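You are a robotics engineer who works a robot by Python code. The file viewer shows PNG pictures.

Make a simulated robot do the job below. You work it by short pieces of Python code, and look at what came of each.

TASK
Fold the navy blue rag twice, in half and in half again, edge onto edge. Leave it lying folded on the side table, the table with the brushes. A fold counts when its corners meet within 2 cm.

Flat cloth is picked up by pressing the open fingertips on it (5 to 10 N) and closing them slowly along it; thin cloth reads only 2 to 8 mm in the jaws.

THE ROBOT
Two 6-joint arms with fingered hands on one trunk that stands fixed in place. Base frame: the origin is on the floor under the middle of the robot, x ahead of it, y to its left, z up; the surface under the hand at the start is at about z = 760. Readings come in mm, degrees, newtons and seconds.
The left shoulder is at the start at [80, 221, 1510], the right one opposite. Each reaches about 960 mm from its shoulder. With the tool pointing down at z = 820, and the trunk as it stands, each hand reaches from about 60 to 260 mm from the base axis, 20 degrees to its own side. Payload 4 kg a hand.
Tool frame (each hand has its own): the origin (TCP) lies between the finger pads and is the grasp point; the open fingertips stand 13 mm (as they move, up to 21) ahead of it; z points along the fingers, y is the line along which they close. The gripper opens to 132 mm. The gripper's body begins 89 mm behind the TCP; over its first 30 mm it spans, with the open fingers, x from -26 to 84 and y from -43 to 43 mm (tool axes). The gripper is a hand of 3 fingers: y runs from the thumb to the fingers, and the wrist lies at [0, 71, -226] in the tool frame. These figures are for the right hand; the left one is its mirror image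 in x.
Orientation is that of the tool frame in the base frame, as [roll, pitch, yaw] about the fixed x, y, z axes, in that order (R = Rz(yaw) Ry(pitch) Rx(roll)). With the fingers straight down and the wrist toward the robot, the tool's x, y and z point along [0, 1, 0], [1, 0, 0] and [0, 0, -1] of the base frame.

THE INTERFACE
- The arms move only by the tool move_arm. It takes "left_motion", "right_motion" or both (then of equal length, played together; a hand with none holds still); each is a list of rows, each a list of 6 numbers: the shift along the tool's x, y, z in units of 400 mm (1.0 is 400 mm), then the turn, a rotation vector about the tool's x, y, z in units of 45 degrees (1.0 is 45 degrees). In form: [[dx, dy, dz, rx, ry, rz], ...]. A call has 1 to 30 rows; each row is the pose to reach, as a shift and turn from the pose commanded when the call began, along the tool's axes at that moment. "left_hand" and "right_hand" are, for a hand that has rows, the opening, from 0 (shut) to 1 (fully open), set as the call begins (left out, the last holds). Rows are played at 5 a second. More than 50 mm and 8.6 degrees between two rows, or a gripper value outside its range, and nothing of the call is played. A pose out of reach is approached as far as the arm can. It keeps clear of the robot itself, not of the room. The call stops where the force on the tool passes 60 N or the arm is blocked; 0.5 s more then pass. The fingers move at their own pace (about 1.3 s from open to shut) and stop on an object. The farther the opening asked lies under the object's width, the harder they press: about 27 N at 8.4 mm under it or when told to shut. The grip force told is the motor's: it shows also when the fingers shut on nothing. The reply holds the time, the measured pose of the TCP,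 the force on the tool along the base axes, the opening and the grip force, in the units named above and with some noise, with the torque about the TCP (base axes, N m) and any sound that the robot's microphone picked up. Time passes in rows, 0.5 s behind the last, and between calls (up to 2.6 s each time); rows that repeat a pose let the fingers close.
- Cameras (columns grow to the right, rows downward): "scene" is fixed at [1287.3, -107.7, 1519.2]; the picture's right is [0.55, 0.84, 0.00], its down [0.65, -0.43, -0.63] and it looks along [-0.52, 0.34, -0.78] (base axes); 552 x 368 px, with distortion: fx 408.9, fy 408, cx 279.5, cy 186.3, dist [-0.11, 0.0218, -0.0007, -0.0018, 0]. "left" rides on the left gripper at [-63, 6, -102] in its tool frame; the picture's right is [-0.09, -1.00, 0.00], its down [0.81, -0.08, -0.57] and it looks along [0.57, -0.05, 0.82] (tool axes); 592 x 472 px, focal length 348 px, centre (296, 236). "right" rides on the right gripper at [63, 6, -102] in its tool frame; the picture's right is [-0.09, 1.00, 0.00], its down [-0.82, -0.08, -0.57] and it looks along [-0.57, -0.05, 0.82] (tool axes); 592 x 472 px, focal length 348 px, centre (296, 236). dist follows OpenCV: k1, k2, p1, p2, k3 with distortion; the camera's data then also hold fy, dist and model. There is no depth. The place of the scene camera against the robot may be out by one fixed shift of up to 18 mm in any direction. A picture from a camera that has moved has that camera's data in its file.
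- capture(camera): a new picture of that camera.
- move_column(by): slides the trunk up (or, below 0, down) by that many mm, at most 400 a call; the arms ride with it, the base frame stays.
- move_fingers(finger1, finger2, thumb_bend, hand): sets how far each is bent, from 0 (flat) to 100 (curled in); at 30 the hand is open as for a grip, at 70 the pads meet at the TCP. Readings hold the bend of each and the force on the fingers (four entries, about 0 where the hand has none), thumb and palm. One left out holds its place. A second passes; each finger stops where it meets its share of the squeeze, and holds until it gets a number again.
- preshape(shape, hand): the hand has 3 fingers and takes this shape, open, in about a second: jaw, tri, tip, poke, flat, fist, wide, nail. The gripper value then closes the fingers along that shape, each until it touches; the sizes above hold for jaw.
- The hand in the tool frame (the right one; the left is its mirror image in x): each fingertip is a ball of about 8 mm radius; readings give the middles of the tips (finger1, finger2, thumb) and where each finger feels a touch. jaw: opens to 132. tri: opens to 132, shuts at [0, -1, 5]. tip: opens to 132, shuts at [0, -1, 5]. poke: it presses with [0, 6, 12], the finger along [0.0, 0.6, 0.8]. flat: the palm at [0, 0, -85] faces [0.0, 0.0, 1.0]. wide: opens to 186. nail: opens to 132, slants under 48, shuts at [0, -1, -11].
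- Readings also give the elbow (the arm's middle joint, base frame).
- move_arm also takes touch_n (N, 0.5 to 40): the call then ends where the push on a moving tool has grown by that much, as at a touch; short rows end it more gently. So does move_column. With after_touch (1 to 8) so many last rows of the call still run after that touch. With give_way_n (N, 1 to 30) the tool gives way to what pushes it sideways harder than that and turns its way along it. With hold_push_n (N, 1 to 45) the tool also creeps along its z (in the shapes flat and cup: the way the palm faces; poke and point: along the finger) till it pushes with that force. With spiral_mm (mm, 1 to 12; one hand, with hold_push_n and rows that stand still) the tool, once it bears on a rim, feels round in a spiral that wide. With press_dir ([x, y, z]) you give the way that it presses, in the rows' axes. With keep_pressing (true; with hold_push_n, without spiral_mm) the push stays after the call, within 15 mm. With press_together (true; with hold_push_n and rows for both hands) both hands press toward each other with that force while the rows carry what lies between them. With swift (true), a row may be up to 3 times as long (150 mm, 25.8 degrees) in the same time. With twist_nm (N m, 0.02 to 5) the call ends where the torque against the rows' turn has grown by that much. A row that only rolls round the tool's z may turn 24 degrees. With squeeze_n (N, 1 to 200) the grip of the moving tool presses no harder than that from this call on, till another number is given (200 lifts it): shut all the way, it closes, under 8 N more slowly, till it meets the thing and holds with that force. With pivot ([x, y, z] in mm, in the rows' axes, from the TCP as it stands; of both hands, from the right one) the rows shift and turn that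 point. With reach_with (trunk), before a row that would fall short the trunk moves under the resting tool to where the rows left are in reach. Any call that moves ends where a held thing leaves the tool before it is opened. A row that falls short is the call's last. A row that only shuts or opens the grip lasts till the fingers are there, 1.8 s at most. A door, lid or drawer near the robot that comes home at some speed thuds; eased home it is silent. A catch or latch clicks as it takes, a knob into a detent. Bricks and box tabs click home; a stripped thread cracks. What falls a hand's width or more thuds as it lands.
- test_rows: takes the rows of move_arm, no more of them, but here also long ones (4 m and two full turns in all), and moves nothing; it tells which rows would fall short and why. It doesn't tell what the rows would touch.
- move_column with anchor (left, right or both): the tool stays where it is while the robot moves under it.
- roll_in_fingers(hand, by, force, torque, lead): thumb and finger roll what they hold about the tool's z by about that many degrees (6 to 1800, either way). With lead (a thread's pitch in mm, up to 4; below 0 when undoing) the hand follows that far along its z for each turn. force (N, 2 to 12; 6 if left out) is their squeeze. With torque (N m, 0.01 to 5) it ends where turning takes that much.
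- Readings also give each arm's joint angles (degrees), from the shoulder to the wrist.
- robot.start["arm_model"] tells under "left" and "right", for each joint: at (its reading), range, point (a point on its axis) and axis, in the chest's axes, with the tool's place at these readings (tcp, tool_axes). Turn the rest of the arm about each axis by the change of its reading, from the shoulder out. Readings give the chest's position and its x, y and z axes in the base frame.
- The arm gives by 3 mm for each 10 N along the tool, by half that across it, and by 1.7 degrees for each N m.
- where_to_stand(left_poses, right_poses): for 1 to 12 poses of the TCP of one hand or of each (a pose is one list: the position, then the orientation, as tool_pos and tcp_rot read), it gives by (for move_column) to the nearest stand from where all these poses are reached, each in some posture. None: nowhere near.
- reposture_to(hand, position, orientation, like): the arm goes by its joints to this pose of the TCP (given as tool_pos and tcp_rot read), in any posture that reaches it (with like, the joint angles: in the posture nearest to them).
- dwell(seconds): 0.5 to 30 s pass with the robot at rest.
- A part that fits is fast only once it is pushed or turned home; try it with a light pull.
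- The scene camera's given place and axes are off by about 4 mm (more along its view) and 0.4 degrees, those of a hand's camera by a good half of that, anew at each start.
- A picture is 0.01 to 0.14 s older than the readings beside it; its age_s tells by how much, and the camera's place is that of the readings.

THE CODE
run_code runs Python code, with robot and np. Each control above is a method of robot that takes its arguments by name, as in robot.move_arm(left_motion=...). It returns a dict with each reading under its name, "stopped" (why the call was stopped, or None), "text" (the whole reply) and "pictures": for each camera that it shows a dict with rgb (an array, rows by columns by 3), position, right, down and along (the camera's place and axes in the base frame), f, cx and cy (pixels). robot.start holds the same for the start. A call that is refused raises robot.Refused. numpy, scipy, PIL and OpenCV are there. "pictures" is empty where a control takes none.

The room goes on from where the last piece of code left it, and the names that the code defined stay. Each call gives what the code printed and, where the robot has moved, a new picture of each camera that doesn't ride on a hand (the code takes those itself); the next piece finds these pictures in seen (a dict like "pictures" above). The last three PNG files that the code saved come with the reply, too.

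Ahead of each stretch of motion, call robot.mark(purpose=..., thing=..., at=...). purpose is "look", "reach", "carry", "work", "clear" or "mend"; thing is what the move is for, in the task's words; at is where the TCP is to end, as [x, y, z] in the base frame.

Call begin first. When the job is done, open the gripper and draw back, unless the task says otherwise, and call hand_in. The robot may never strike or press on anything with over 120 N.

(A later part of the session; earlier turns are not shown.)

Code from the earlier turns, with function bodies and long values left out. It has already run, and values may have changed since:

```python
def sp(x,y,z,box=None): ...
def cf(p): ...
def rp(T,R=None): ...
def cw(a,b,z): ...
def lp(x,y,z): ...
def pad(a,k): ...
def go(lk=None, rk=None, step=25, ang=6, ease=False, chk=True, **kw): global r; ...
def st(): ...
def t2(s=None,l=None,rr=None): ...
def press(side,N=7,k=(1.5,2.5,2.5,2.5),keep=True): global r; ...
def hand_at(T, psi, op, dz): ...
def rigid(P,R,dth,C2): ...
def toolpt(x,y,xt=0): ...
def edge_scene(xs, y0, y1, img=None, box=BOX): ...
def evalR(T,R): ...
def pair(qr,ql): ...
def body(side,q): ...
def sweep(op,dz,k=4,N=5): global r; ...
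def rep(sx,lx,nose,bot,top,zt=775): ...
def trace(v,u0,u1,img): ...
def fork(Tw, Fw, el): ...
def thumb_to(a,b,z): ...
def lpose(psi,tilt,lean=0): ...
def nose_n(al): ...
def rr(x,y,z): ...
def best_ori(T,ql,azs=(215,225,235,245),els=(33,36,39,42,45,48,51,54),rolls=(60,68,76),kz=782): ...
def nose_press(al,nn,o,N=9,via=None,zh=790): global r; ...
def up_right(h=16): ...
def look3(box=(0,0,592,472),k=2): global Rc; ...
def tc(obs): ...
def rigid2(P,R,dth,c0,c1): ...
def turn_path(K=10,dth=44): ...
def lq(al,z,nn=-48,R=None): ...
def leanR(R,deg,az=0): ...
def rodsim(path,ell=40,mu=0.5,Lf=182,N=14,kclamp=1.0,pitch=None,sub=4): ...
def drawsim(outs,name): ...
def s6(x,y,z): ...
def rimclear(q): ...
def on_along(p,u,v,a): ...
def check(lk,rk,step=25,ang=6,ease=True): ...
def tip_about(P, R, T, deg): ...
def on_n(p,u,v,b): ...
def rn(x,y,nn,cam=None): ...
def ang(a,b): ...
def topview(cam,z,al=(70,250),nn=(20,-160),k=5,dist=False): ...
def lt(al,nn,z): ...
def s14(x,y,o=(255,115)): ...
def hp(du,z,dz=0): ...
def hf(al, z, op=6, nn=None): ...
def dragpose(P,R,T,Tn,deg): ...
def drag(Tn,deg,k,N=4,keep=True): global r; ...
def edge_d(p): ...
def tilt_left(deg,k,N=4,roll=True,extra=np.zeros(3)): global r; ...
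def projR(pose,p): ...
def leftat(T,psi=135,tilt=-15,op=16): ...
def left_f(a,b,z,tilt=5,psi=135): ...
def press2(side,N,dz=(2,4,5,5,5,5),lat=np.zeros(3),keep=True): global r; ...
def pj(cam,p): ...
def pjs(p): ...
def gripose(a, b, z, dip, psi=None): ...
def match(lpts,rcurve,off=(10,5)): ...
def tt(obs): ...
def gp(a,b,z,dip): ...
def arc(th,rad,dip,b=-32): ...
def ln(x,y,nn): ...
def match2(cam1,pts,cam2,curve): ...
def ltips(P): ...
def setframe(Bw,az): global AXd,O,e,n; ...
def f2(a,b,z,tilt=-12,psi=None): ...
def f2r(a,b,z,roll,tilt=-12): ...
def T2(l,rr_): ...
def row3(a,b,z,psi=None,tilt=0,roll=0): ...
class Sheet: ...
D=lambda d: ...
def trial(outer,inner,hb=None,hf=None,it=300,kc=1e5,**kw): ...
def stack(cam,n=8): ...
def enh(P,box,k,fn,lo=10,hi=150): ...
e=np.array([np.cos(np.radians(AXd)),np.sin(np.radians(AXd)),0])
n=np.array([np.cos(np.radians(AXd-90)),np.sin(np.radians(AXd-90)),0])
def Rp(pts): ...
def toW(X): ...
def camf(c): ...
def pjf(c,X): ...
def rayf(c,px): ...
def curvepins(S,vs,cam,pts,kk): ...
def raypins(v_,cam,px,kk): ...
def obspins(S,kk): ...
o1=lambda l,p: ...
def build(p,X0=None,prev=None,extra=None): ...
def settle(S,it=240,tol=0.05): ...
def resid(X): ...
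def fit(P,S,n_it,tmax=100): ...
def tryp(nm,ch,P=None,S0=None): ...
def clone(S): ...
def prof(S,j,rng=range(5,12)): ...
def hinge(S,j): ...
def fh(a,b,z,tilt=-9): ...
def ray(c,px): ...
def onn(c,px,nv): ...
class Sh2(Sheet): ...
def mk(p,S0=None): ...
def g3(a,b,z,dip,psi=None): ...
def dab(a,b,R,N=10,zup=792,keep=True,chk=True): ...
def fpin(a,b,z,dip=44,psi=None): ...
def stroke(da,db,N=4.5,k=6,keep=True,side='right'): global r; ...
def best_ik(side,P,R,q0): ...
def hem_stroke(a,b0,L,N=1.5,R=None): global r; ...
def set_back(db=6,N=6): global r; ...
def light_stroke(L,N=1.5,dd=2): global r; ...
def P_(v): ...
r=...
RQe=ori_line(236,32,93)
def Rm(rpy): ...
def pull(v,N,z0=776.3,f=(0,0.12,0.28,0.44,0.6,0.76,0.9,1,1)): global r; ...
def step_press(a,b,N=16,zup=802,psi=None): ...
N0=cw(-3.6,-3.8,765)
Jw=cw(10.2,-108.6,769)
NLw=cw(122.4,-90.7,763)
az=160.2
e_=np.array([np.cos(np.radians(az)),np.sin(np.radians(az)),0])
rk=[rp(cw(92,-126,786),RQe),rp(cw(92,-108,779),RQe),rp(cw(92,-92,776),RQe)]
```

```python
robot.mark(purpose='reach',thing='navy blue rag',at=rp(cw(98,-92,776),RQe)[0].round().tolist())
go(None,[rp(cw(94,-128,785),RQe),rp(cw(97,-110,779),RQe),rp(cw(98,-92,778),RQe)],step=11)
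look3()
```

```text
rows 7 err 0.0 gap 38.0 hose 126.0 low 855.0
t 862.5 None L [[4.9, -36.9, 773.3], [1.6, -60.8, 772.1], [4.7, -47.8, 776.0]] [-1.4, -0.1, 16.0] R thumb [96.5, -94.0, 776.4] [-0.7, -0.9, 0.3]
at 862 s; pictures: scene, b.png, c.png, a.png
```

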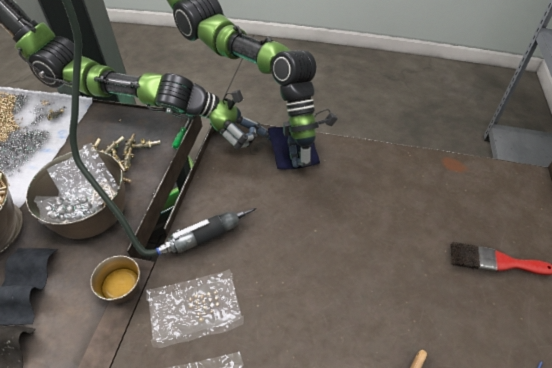

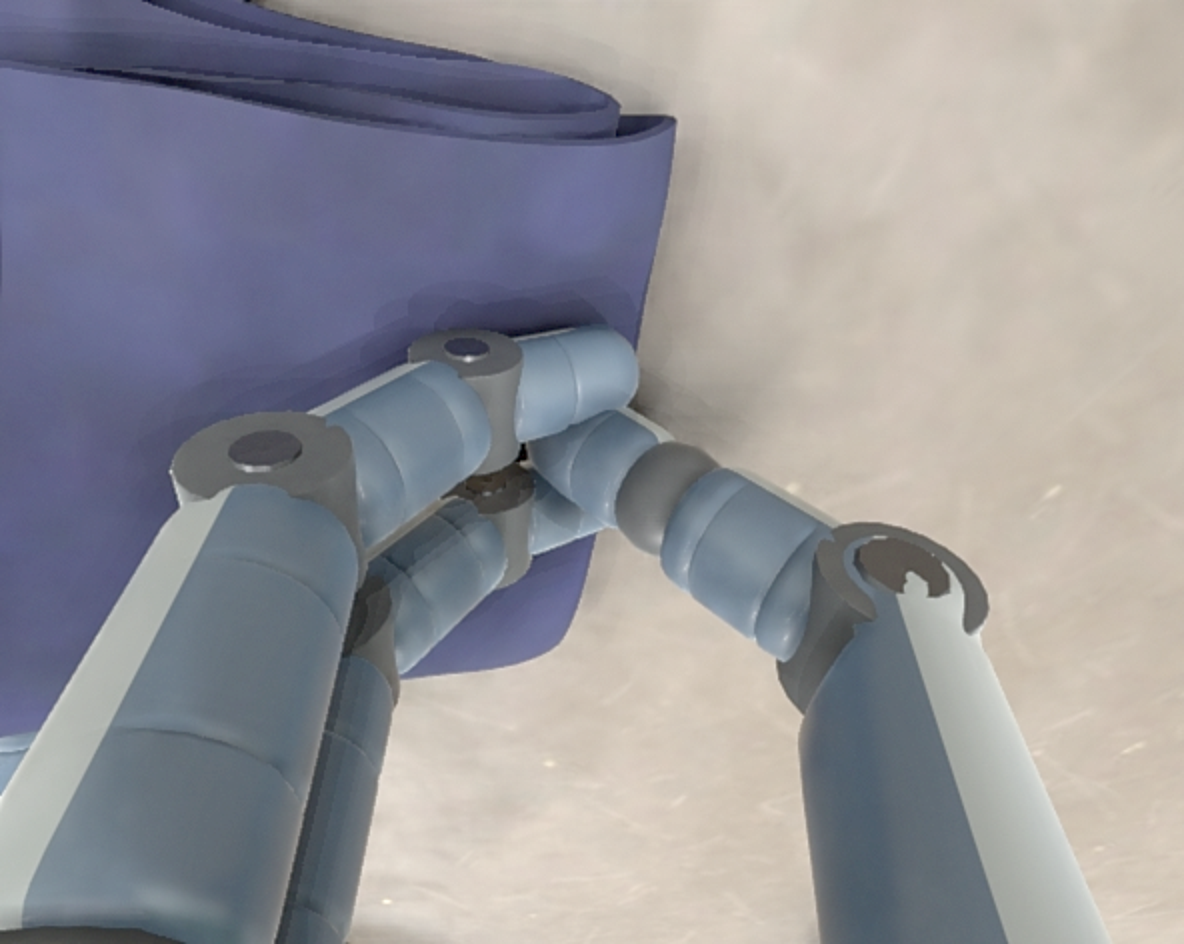

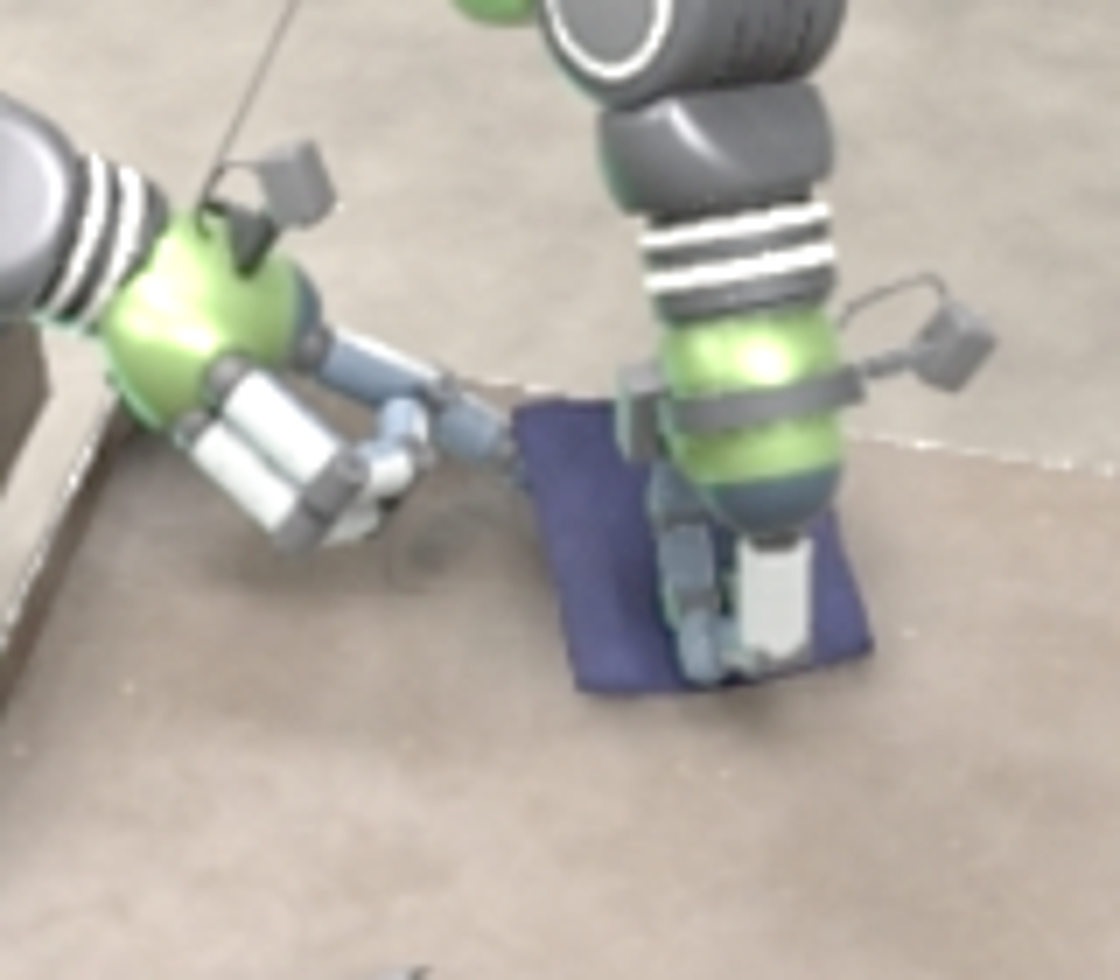

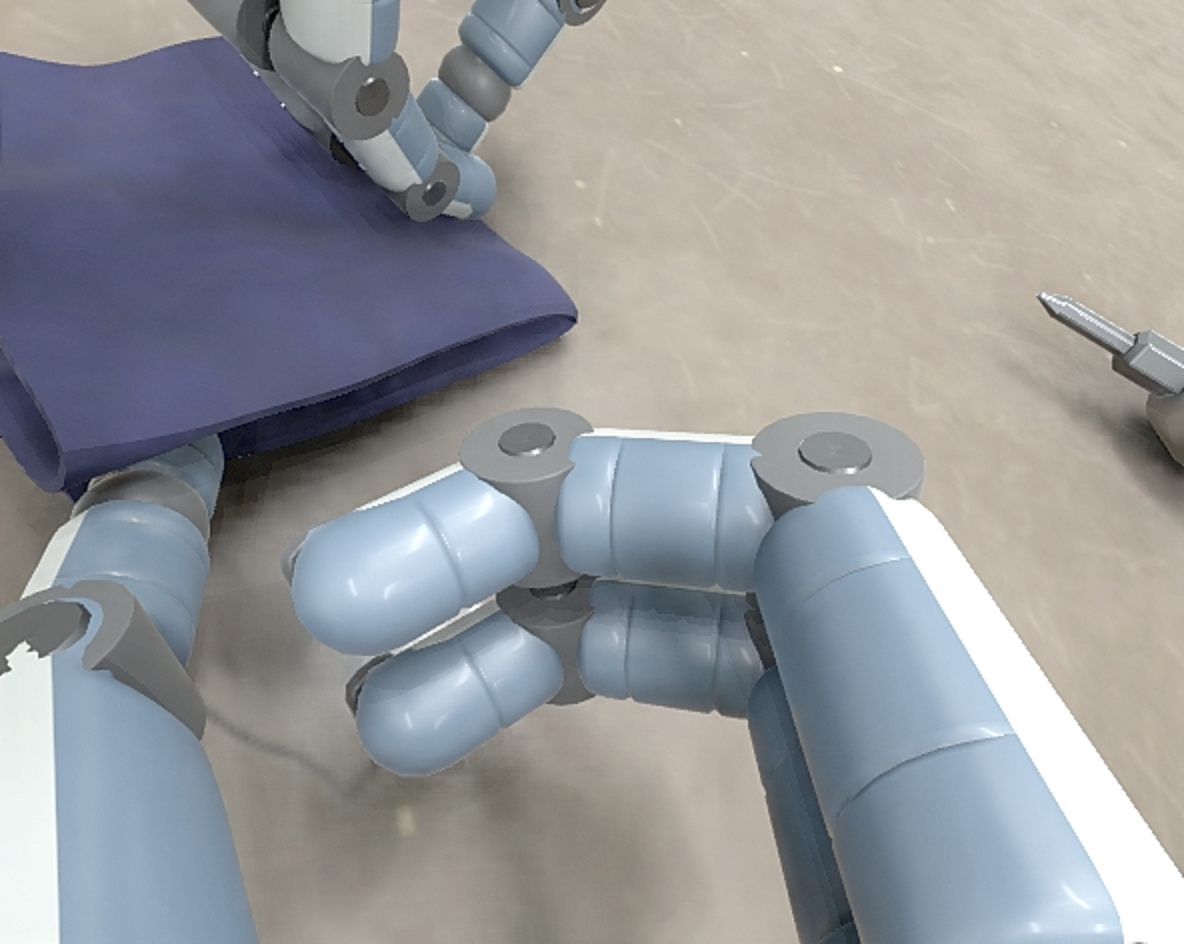

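```python
go(None,[rp(cw(97,-95,782),RQe),rp(cw(97,-96,786),RQe)],step=5)
look3()
```

```text
rows 3 err 0.0 gap 36.0 hose 152.0 low 874.0
t 863.7 None L [[4.9, -36.9, 773.3], [1.6, -60.8, 772.1], [4.7, -47.8, 776.0]] [-1.8, -0.7, 16.6] R thumb [97.8, -94.7, 785.8] [0.3, -0.1, 0.2]
at 864 s; pictures: scene, b.png, c.png, a.png
```

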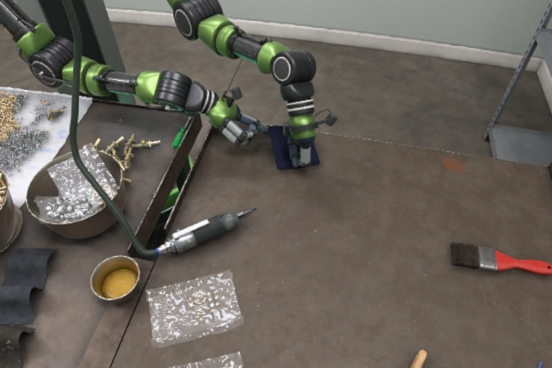

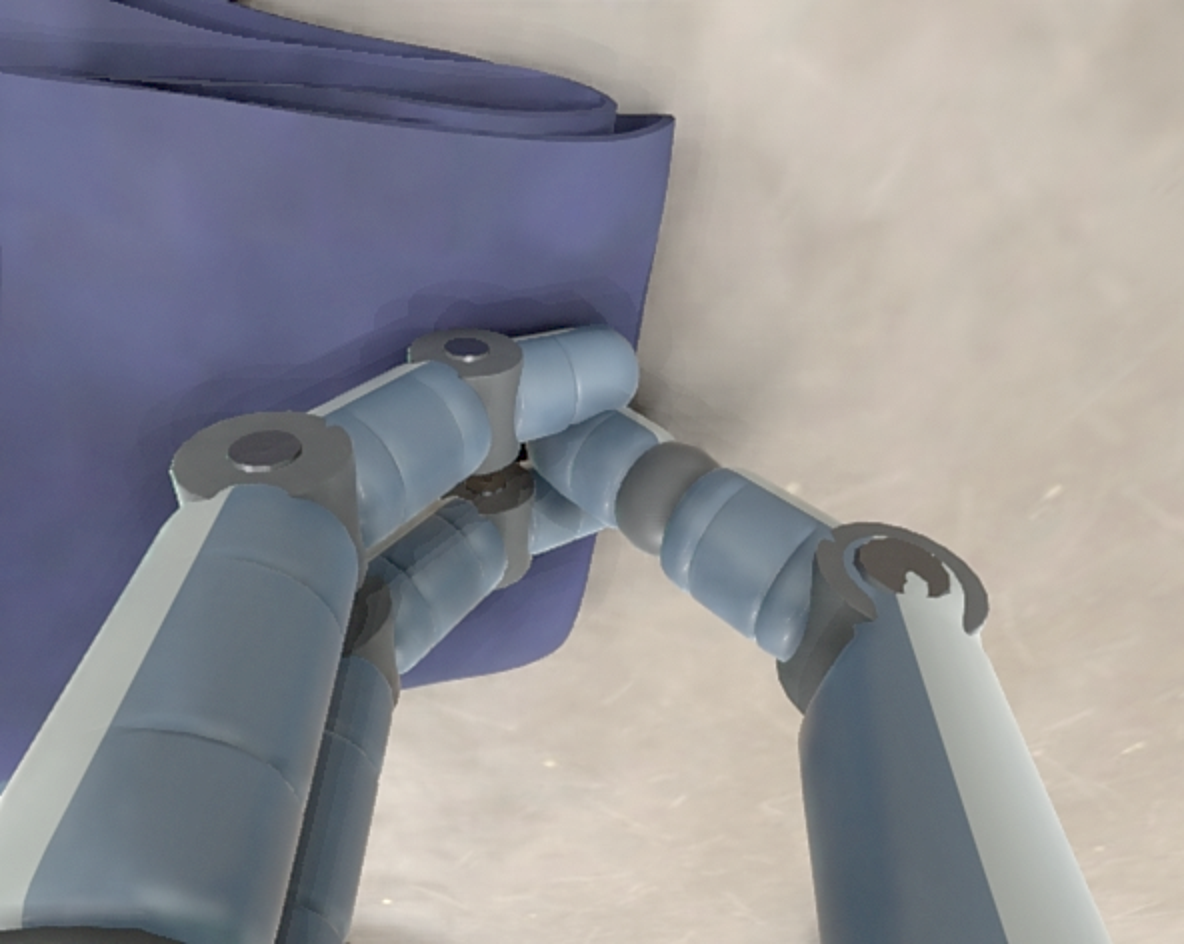

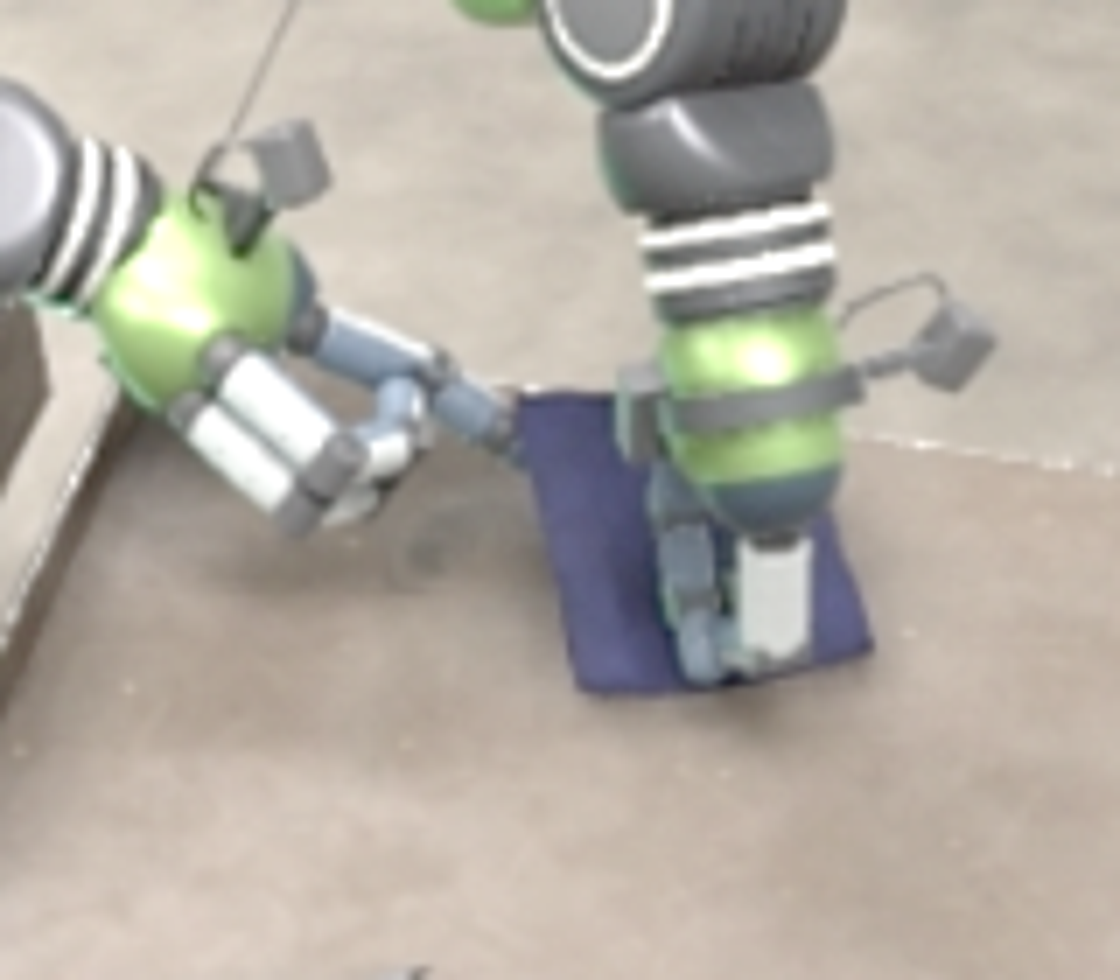

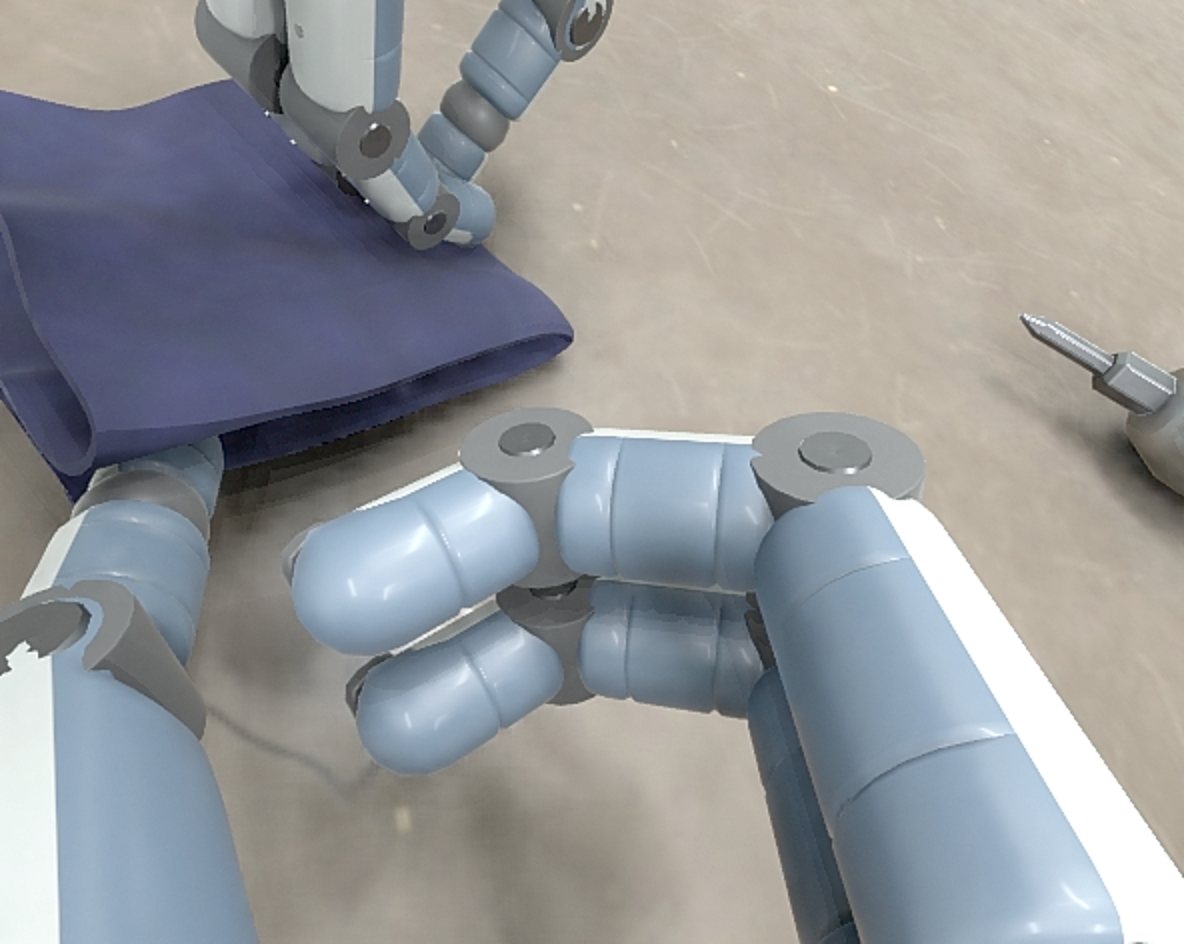

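```python
print('base hem',[rr(x+9,y+3,764).tolist() for x,y in ((74,503),(228,470),(330,438),(430,405),(520,372))])
print('J',t2(s=(582,692),rr=(572+9,340+3)))
print('nose free',lp(675,117,765))
print('NR',t2(s=(521,400),rr=(88+9,470+3)))
```

```text
base hem [[115.7, -79.4, 764.0], [89.1, -89.5, 764.0], [67.6, -94.8, 764.0], [43.6, -100.4, 764.0], [18.3, -105.2, 764.0]]
J ([1.3, -105.4, 767.1], 1.0)
nose free [ -1.5  -0.8 765. ]
NR ([109.7, -102.0, 807.2], 0.5)
at 864 s; pictures: none, as the robot has not moved
```

```python
robot.mark(purpose='work',thing='navy blue rag',at=rp(cw(97,-80,772),RQe)[0].round().tolist())
go(None,[rp(cw(97,-87,787),RQe),rp(cw(96,-79,786),RQe)],step=7)
press2('right',3,dz=(5,9,12,13,13))
look3()
```

```text
rows 3 err 0.0 gap 26.0 hose 154.0 low 878.0
t 864.8 None L [[4.9, -36.9, 773.3], [1.6, -60.8, 772.1], [4.7, -47.8, 776.0]] [-0.9, -0.5, 16.1] R thumb [95.6, -79.0, 787.5] [-0.4, -1.0, 1.0]
t 866.1 None L [[5.0, -36.9, 773.3], [1.7, -60.9, 772.1], [4.8, -47.8, 776.0]] [-0.5, -0.7, 14.6] R thumb [94.8, -79.0, 772.0] [0.3, -1.7, 3.1]
at 866 s; pictures: scene, b.png, c.png, a.png
```

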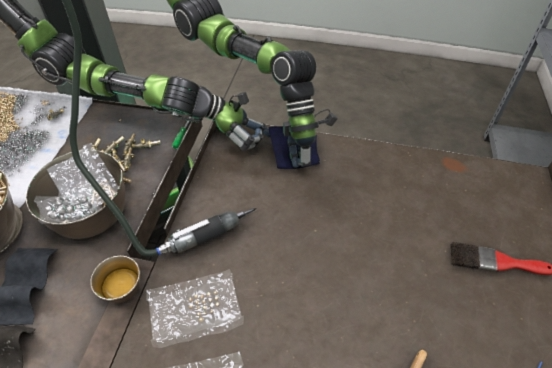

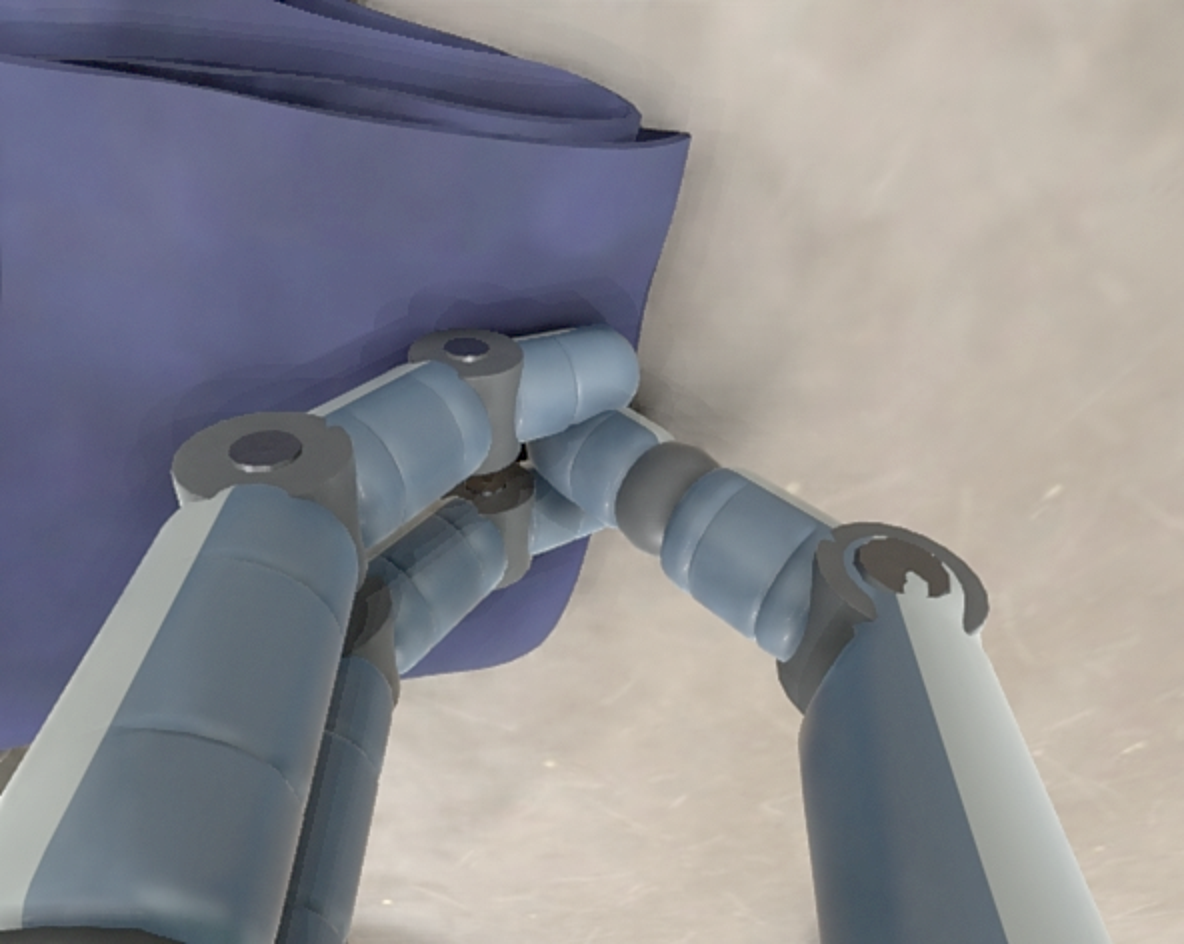

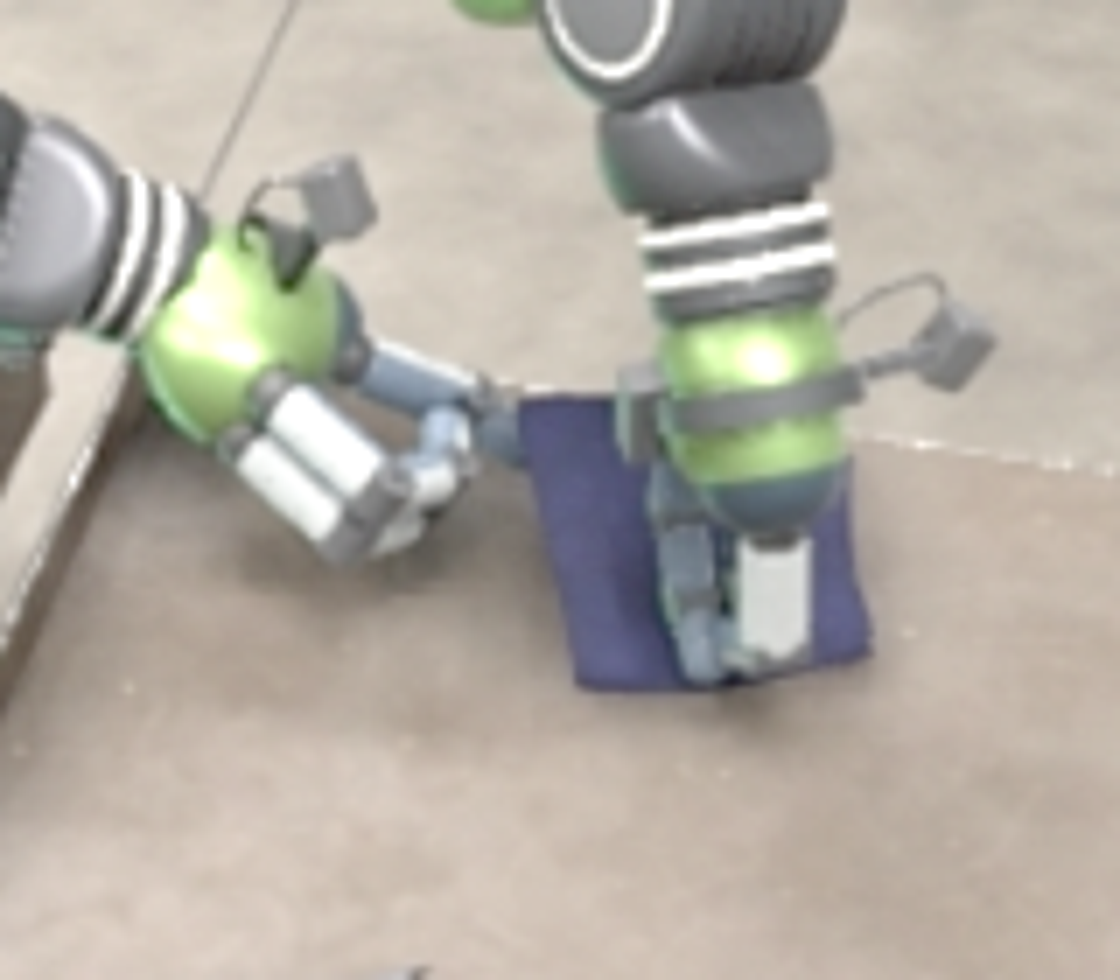

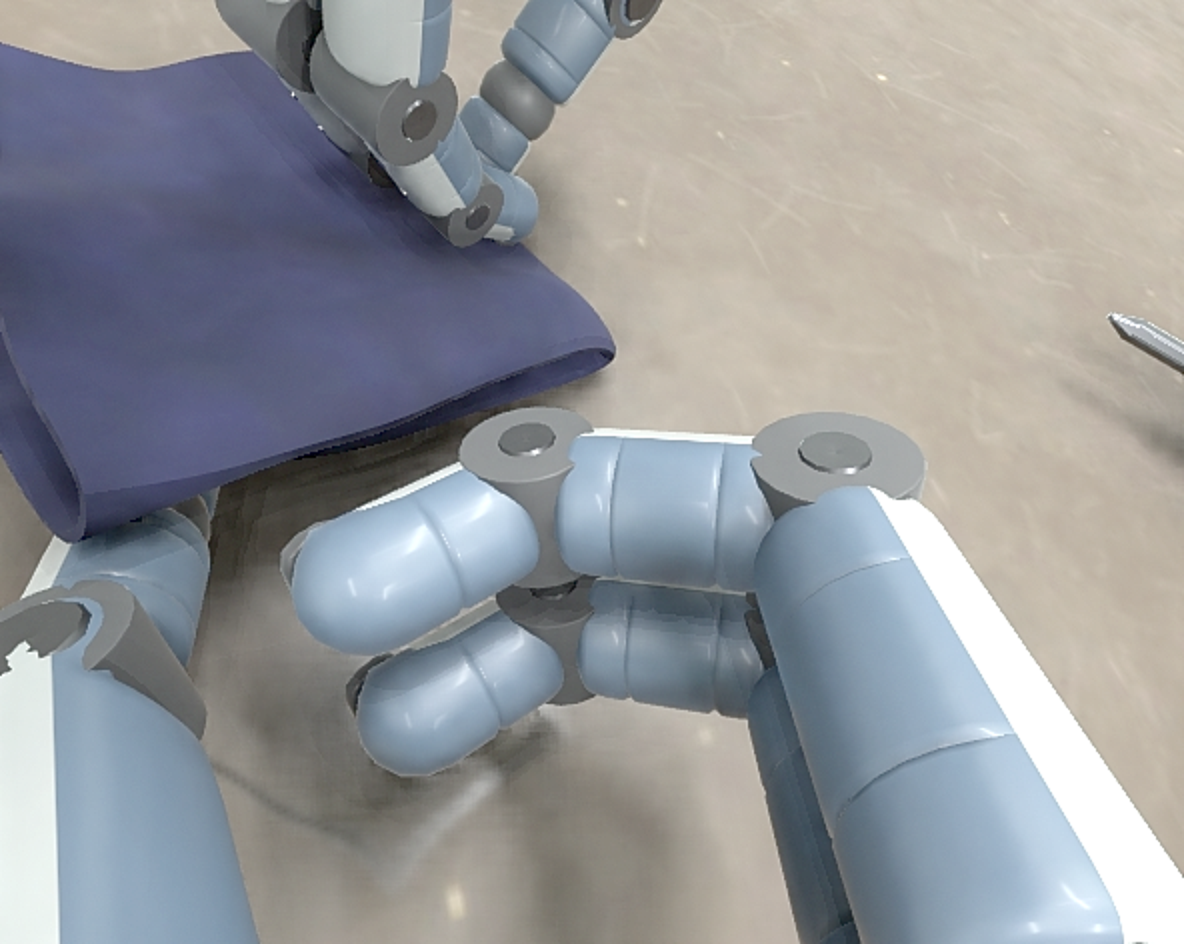

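```python
robot.mark(purpose='mend',thing='navy blue rag',at=rp(cw(97,-101,772),RQe)[0].round().tolist())
pull(-22*n+2*e,3,z0=773)
look3()
```

```text
t 868.2 None L [[4.9, -36.9, 773.3], [1.6, -60.8, 772.1], [4.7, -47.8, 776.0]] [-0.9, -0.5, 14.7] R thumb [97.9, -101.1, 771.1] [0.2, 0.3, 2.6]
at 868 s; pictures: scene, b.png, c.png, a.png
```

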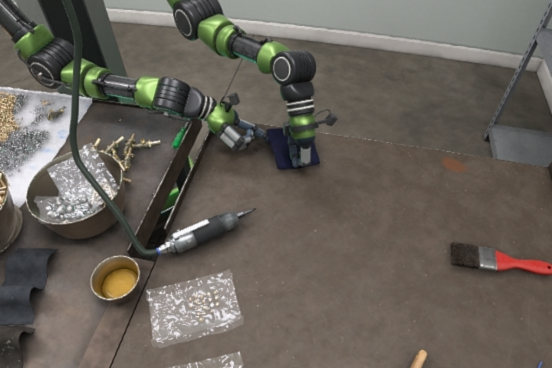

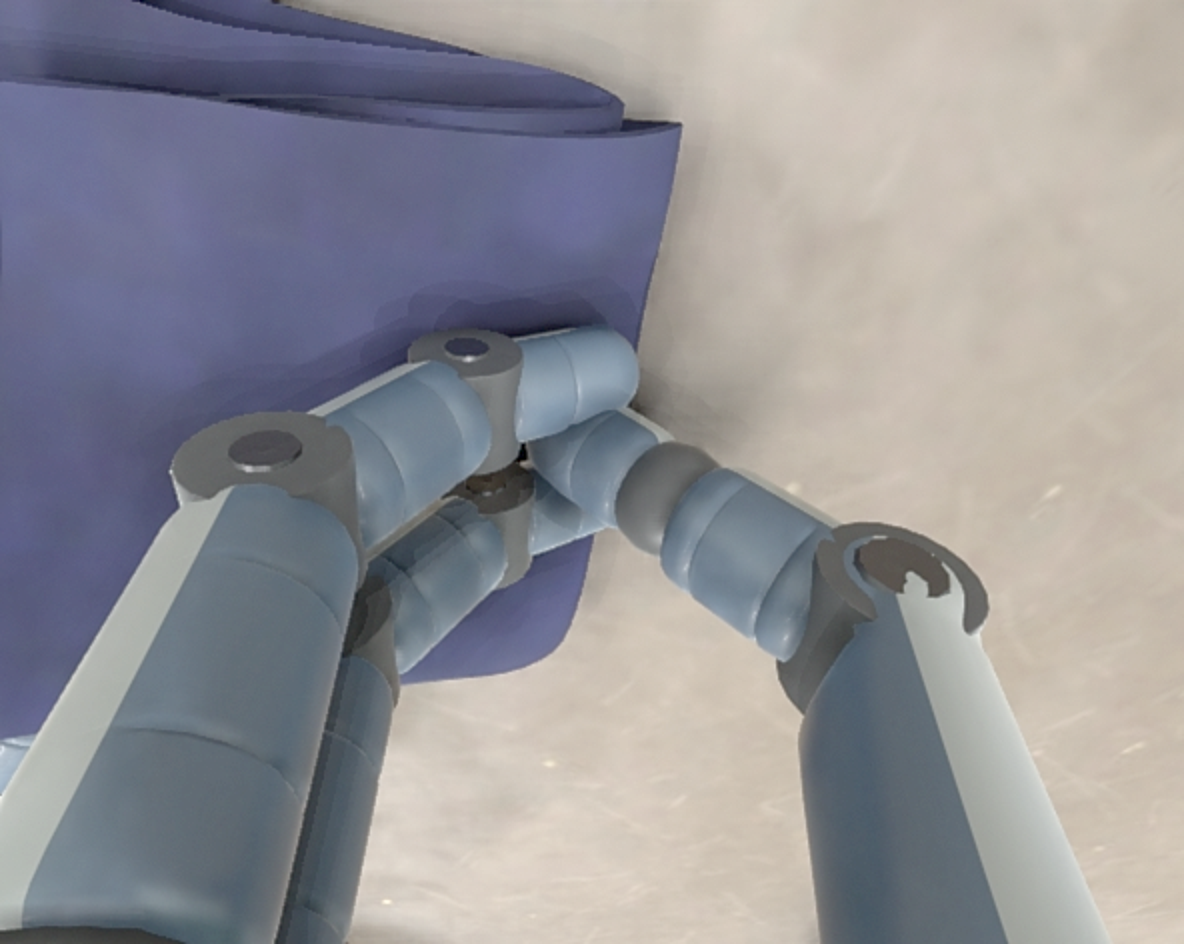

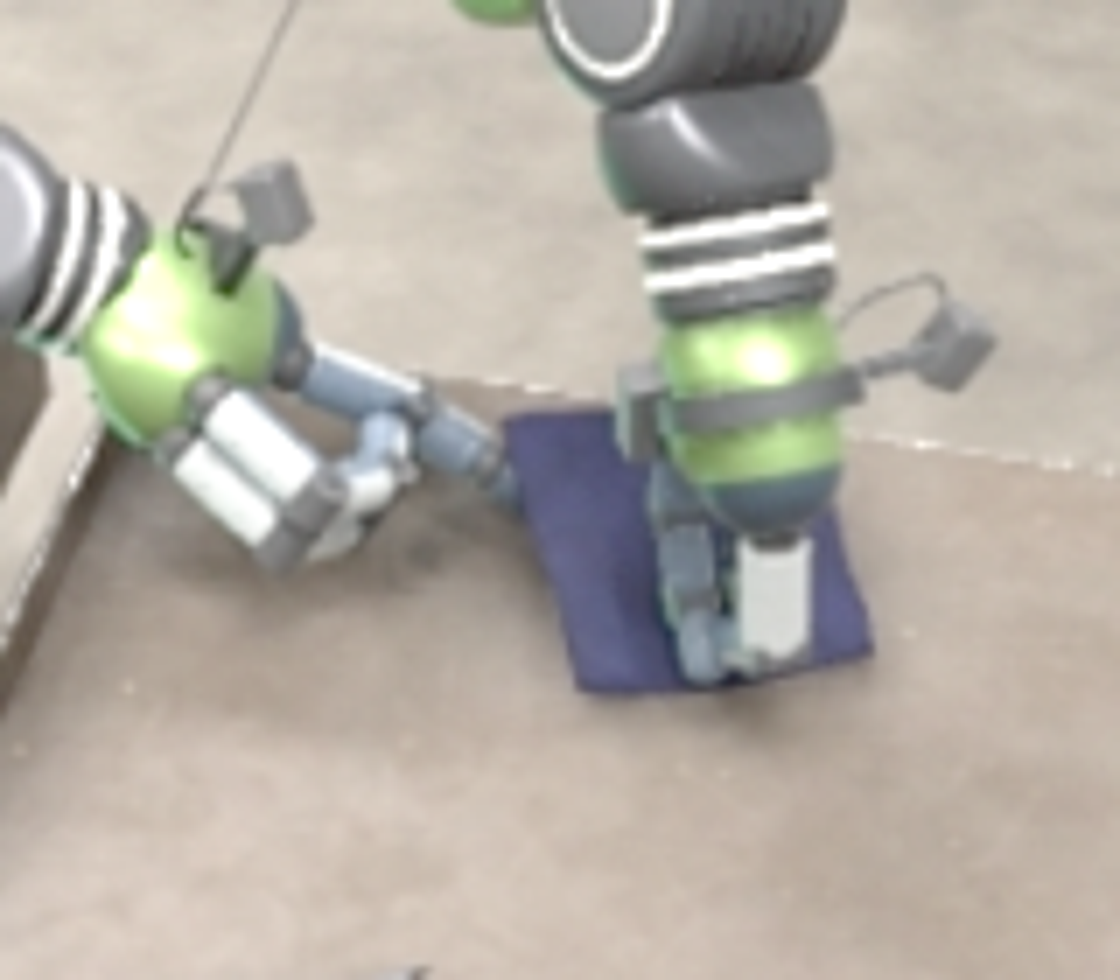

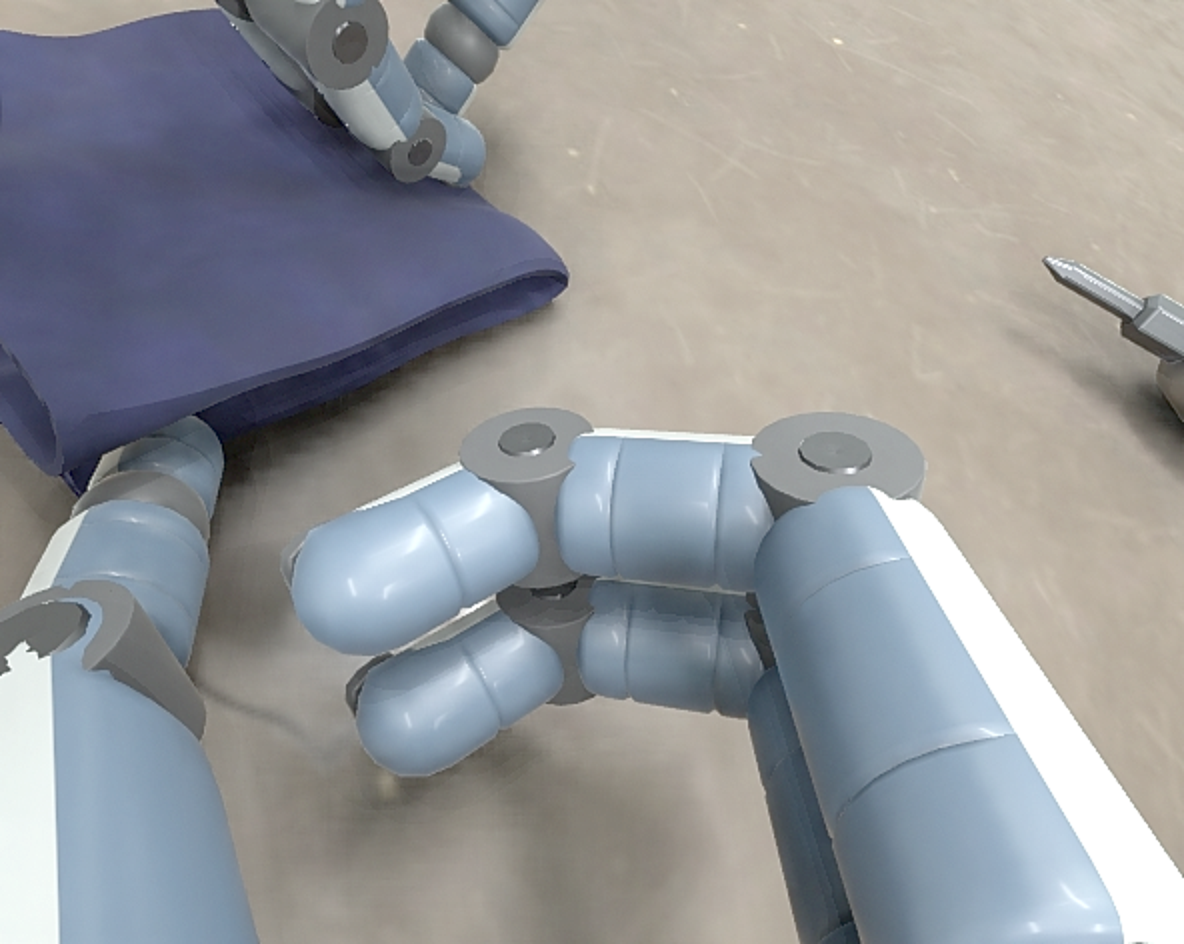

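```python
print('base hem',[rr(x+9,y+3,764).tolist() for x,y in ((78,495),(228,440),(330,397),(430,352),(520,315))])
print('J',t2(s=(582,692),rr=(568+9,278+3)))
print('nose free',lp(682,124,765))
print('NR',t2(s=(505,418),rr=(60+9,472+3)))
print('B edge',lp(272,2,764),lp(470,54,764))
print(r['right_finger forces'] if 'right_finger forces' in r else None, [k for k in r if 'touch' in k])
P=stack('right',6); enh(P,(0,150,200,300),6,'a.png',5,120)
```

```text
base hem [[113.6, -93.8, 764.0], [87.8, -98.3, 764.0], [66.5, -100.6, 764.0], [41.9, -102.7, 764.0], [17.0, -105.6, 764.0]]
J ([1.1, -104.8, 767.6], 0.3)
nose free [ -2.7  -1.5 765. ]
NR ([113.0, -108.1, 795.5], 1.5)
B edge [ 55.1   5.8 764. ] [ 28.4   3.2 764. ]
[0.0, 0.0, 0.0, 0.1, 0.0, 0.0] []
at 868 s; pictures: a.png
```

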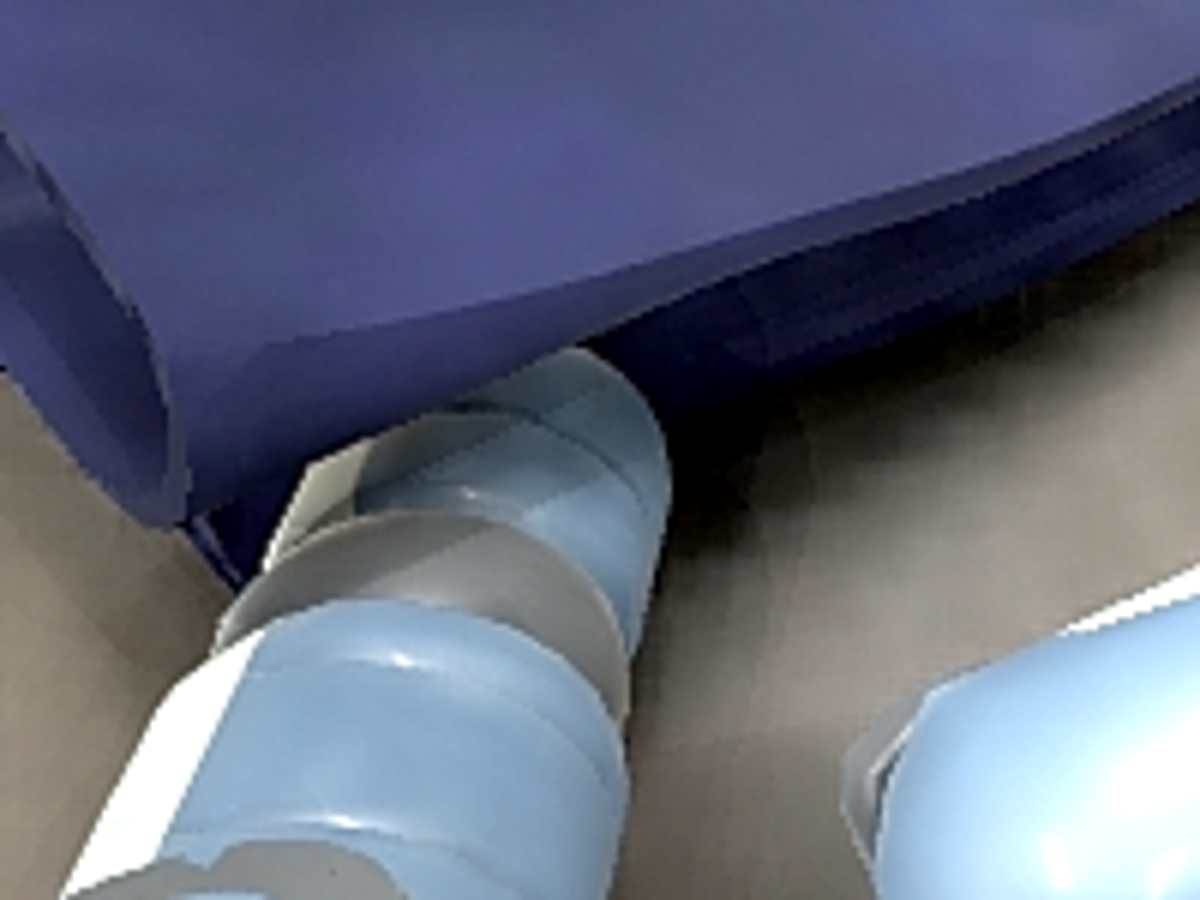

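```python
robot.mark(purpose='reach',thing='navy blue rag',at=rp(cw(97,-84,791),RQe)[0].round().tolist())
go(None,[rp(cw(98,-103,783),RQe),rp(cw(98,-102,794),RQe),rp(cw(97,-94,795),RQe),rp(cw(97,-84,793),RQe)],step=8)
look3()
```

```text
rows 6 err 0.0 gap 28.0 hose 149.0 low 869.0
t 869.8 None L [[4.9, -36.9, 773.3], [1.6, -60.8, 772.1], [4.7, -47.8, 776.0]] [-0.6, -0.8, 14.9] R thumb [95.4, -85.3, 790.1] [0.1, -0.8, -0.7]
at 870 s; pictures: scene, b.png, c.png, a.png
```

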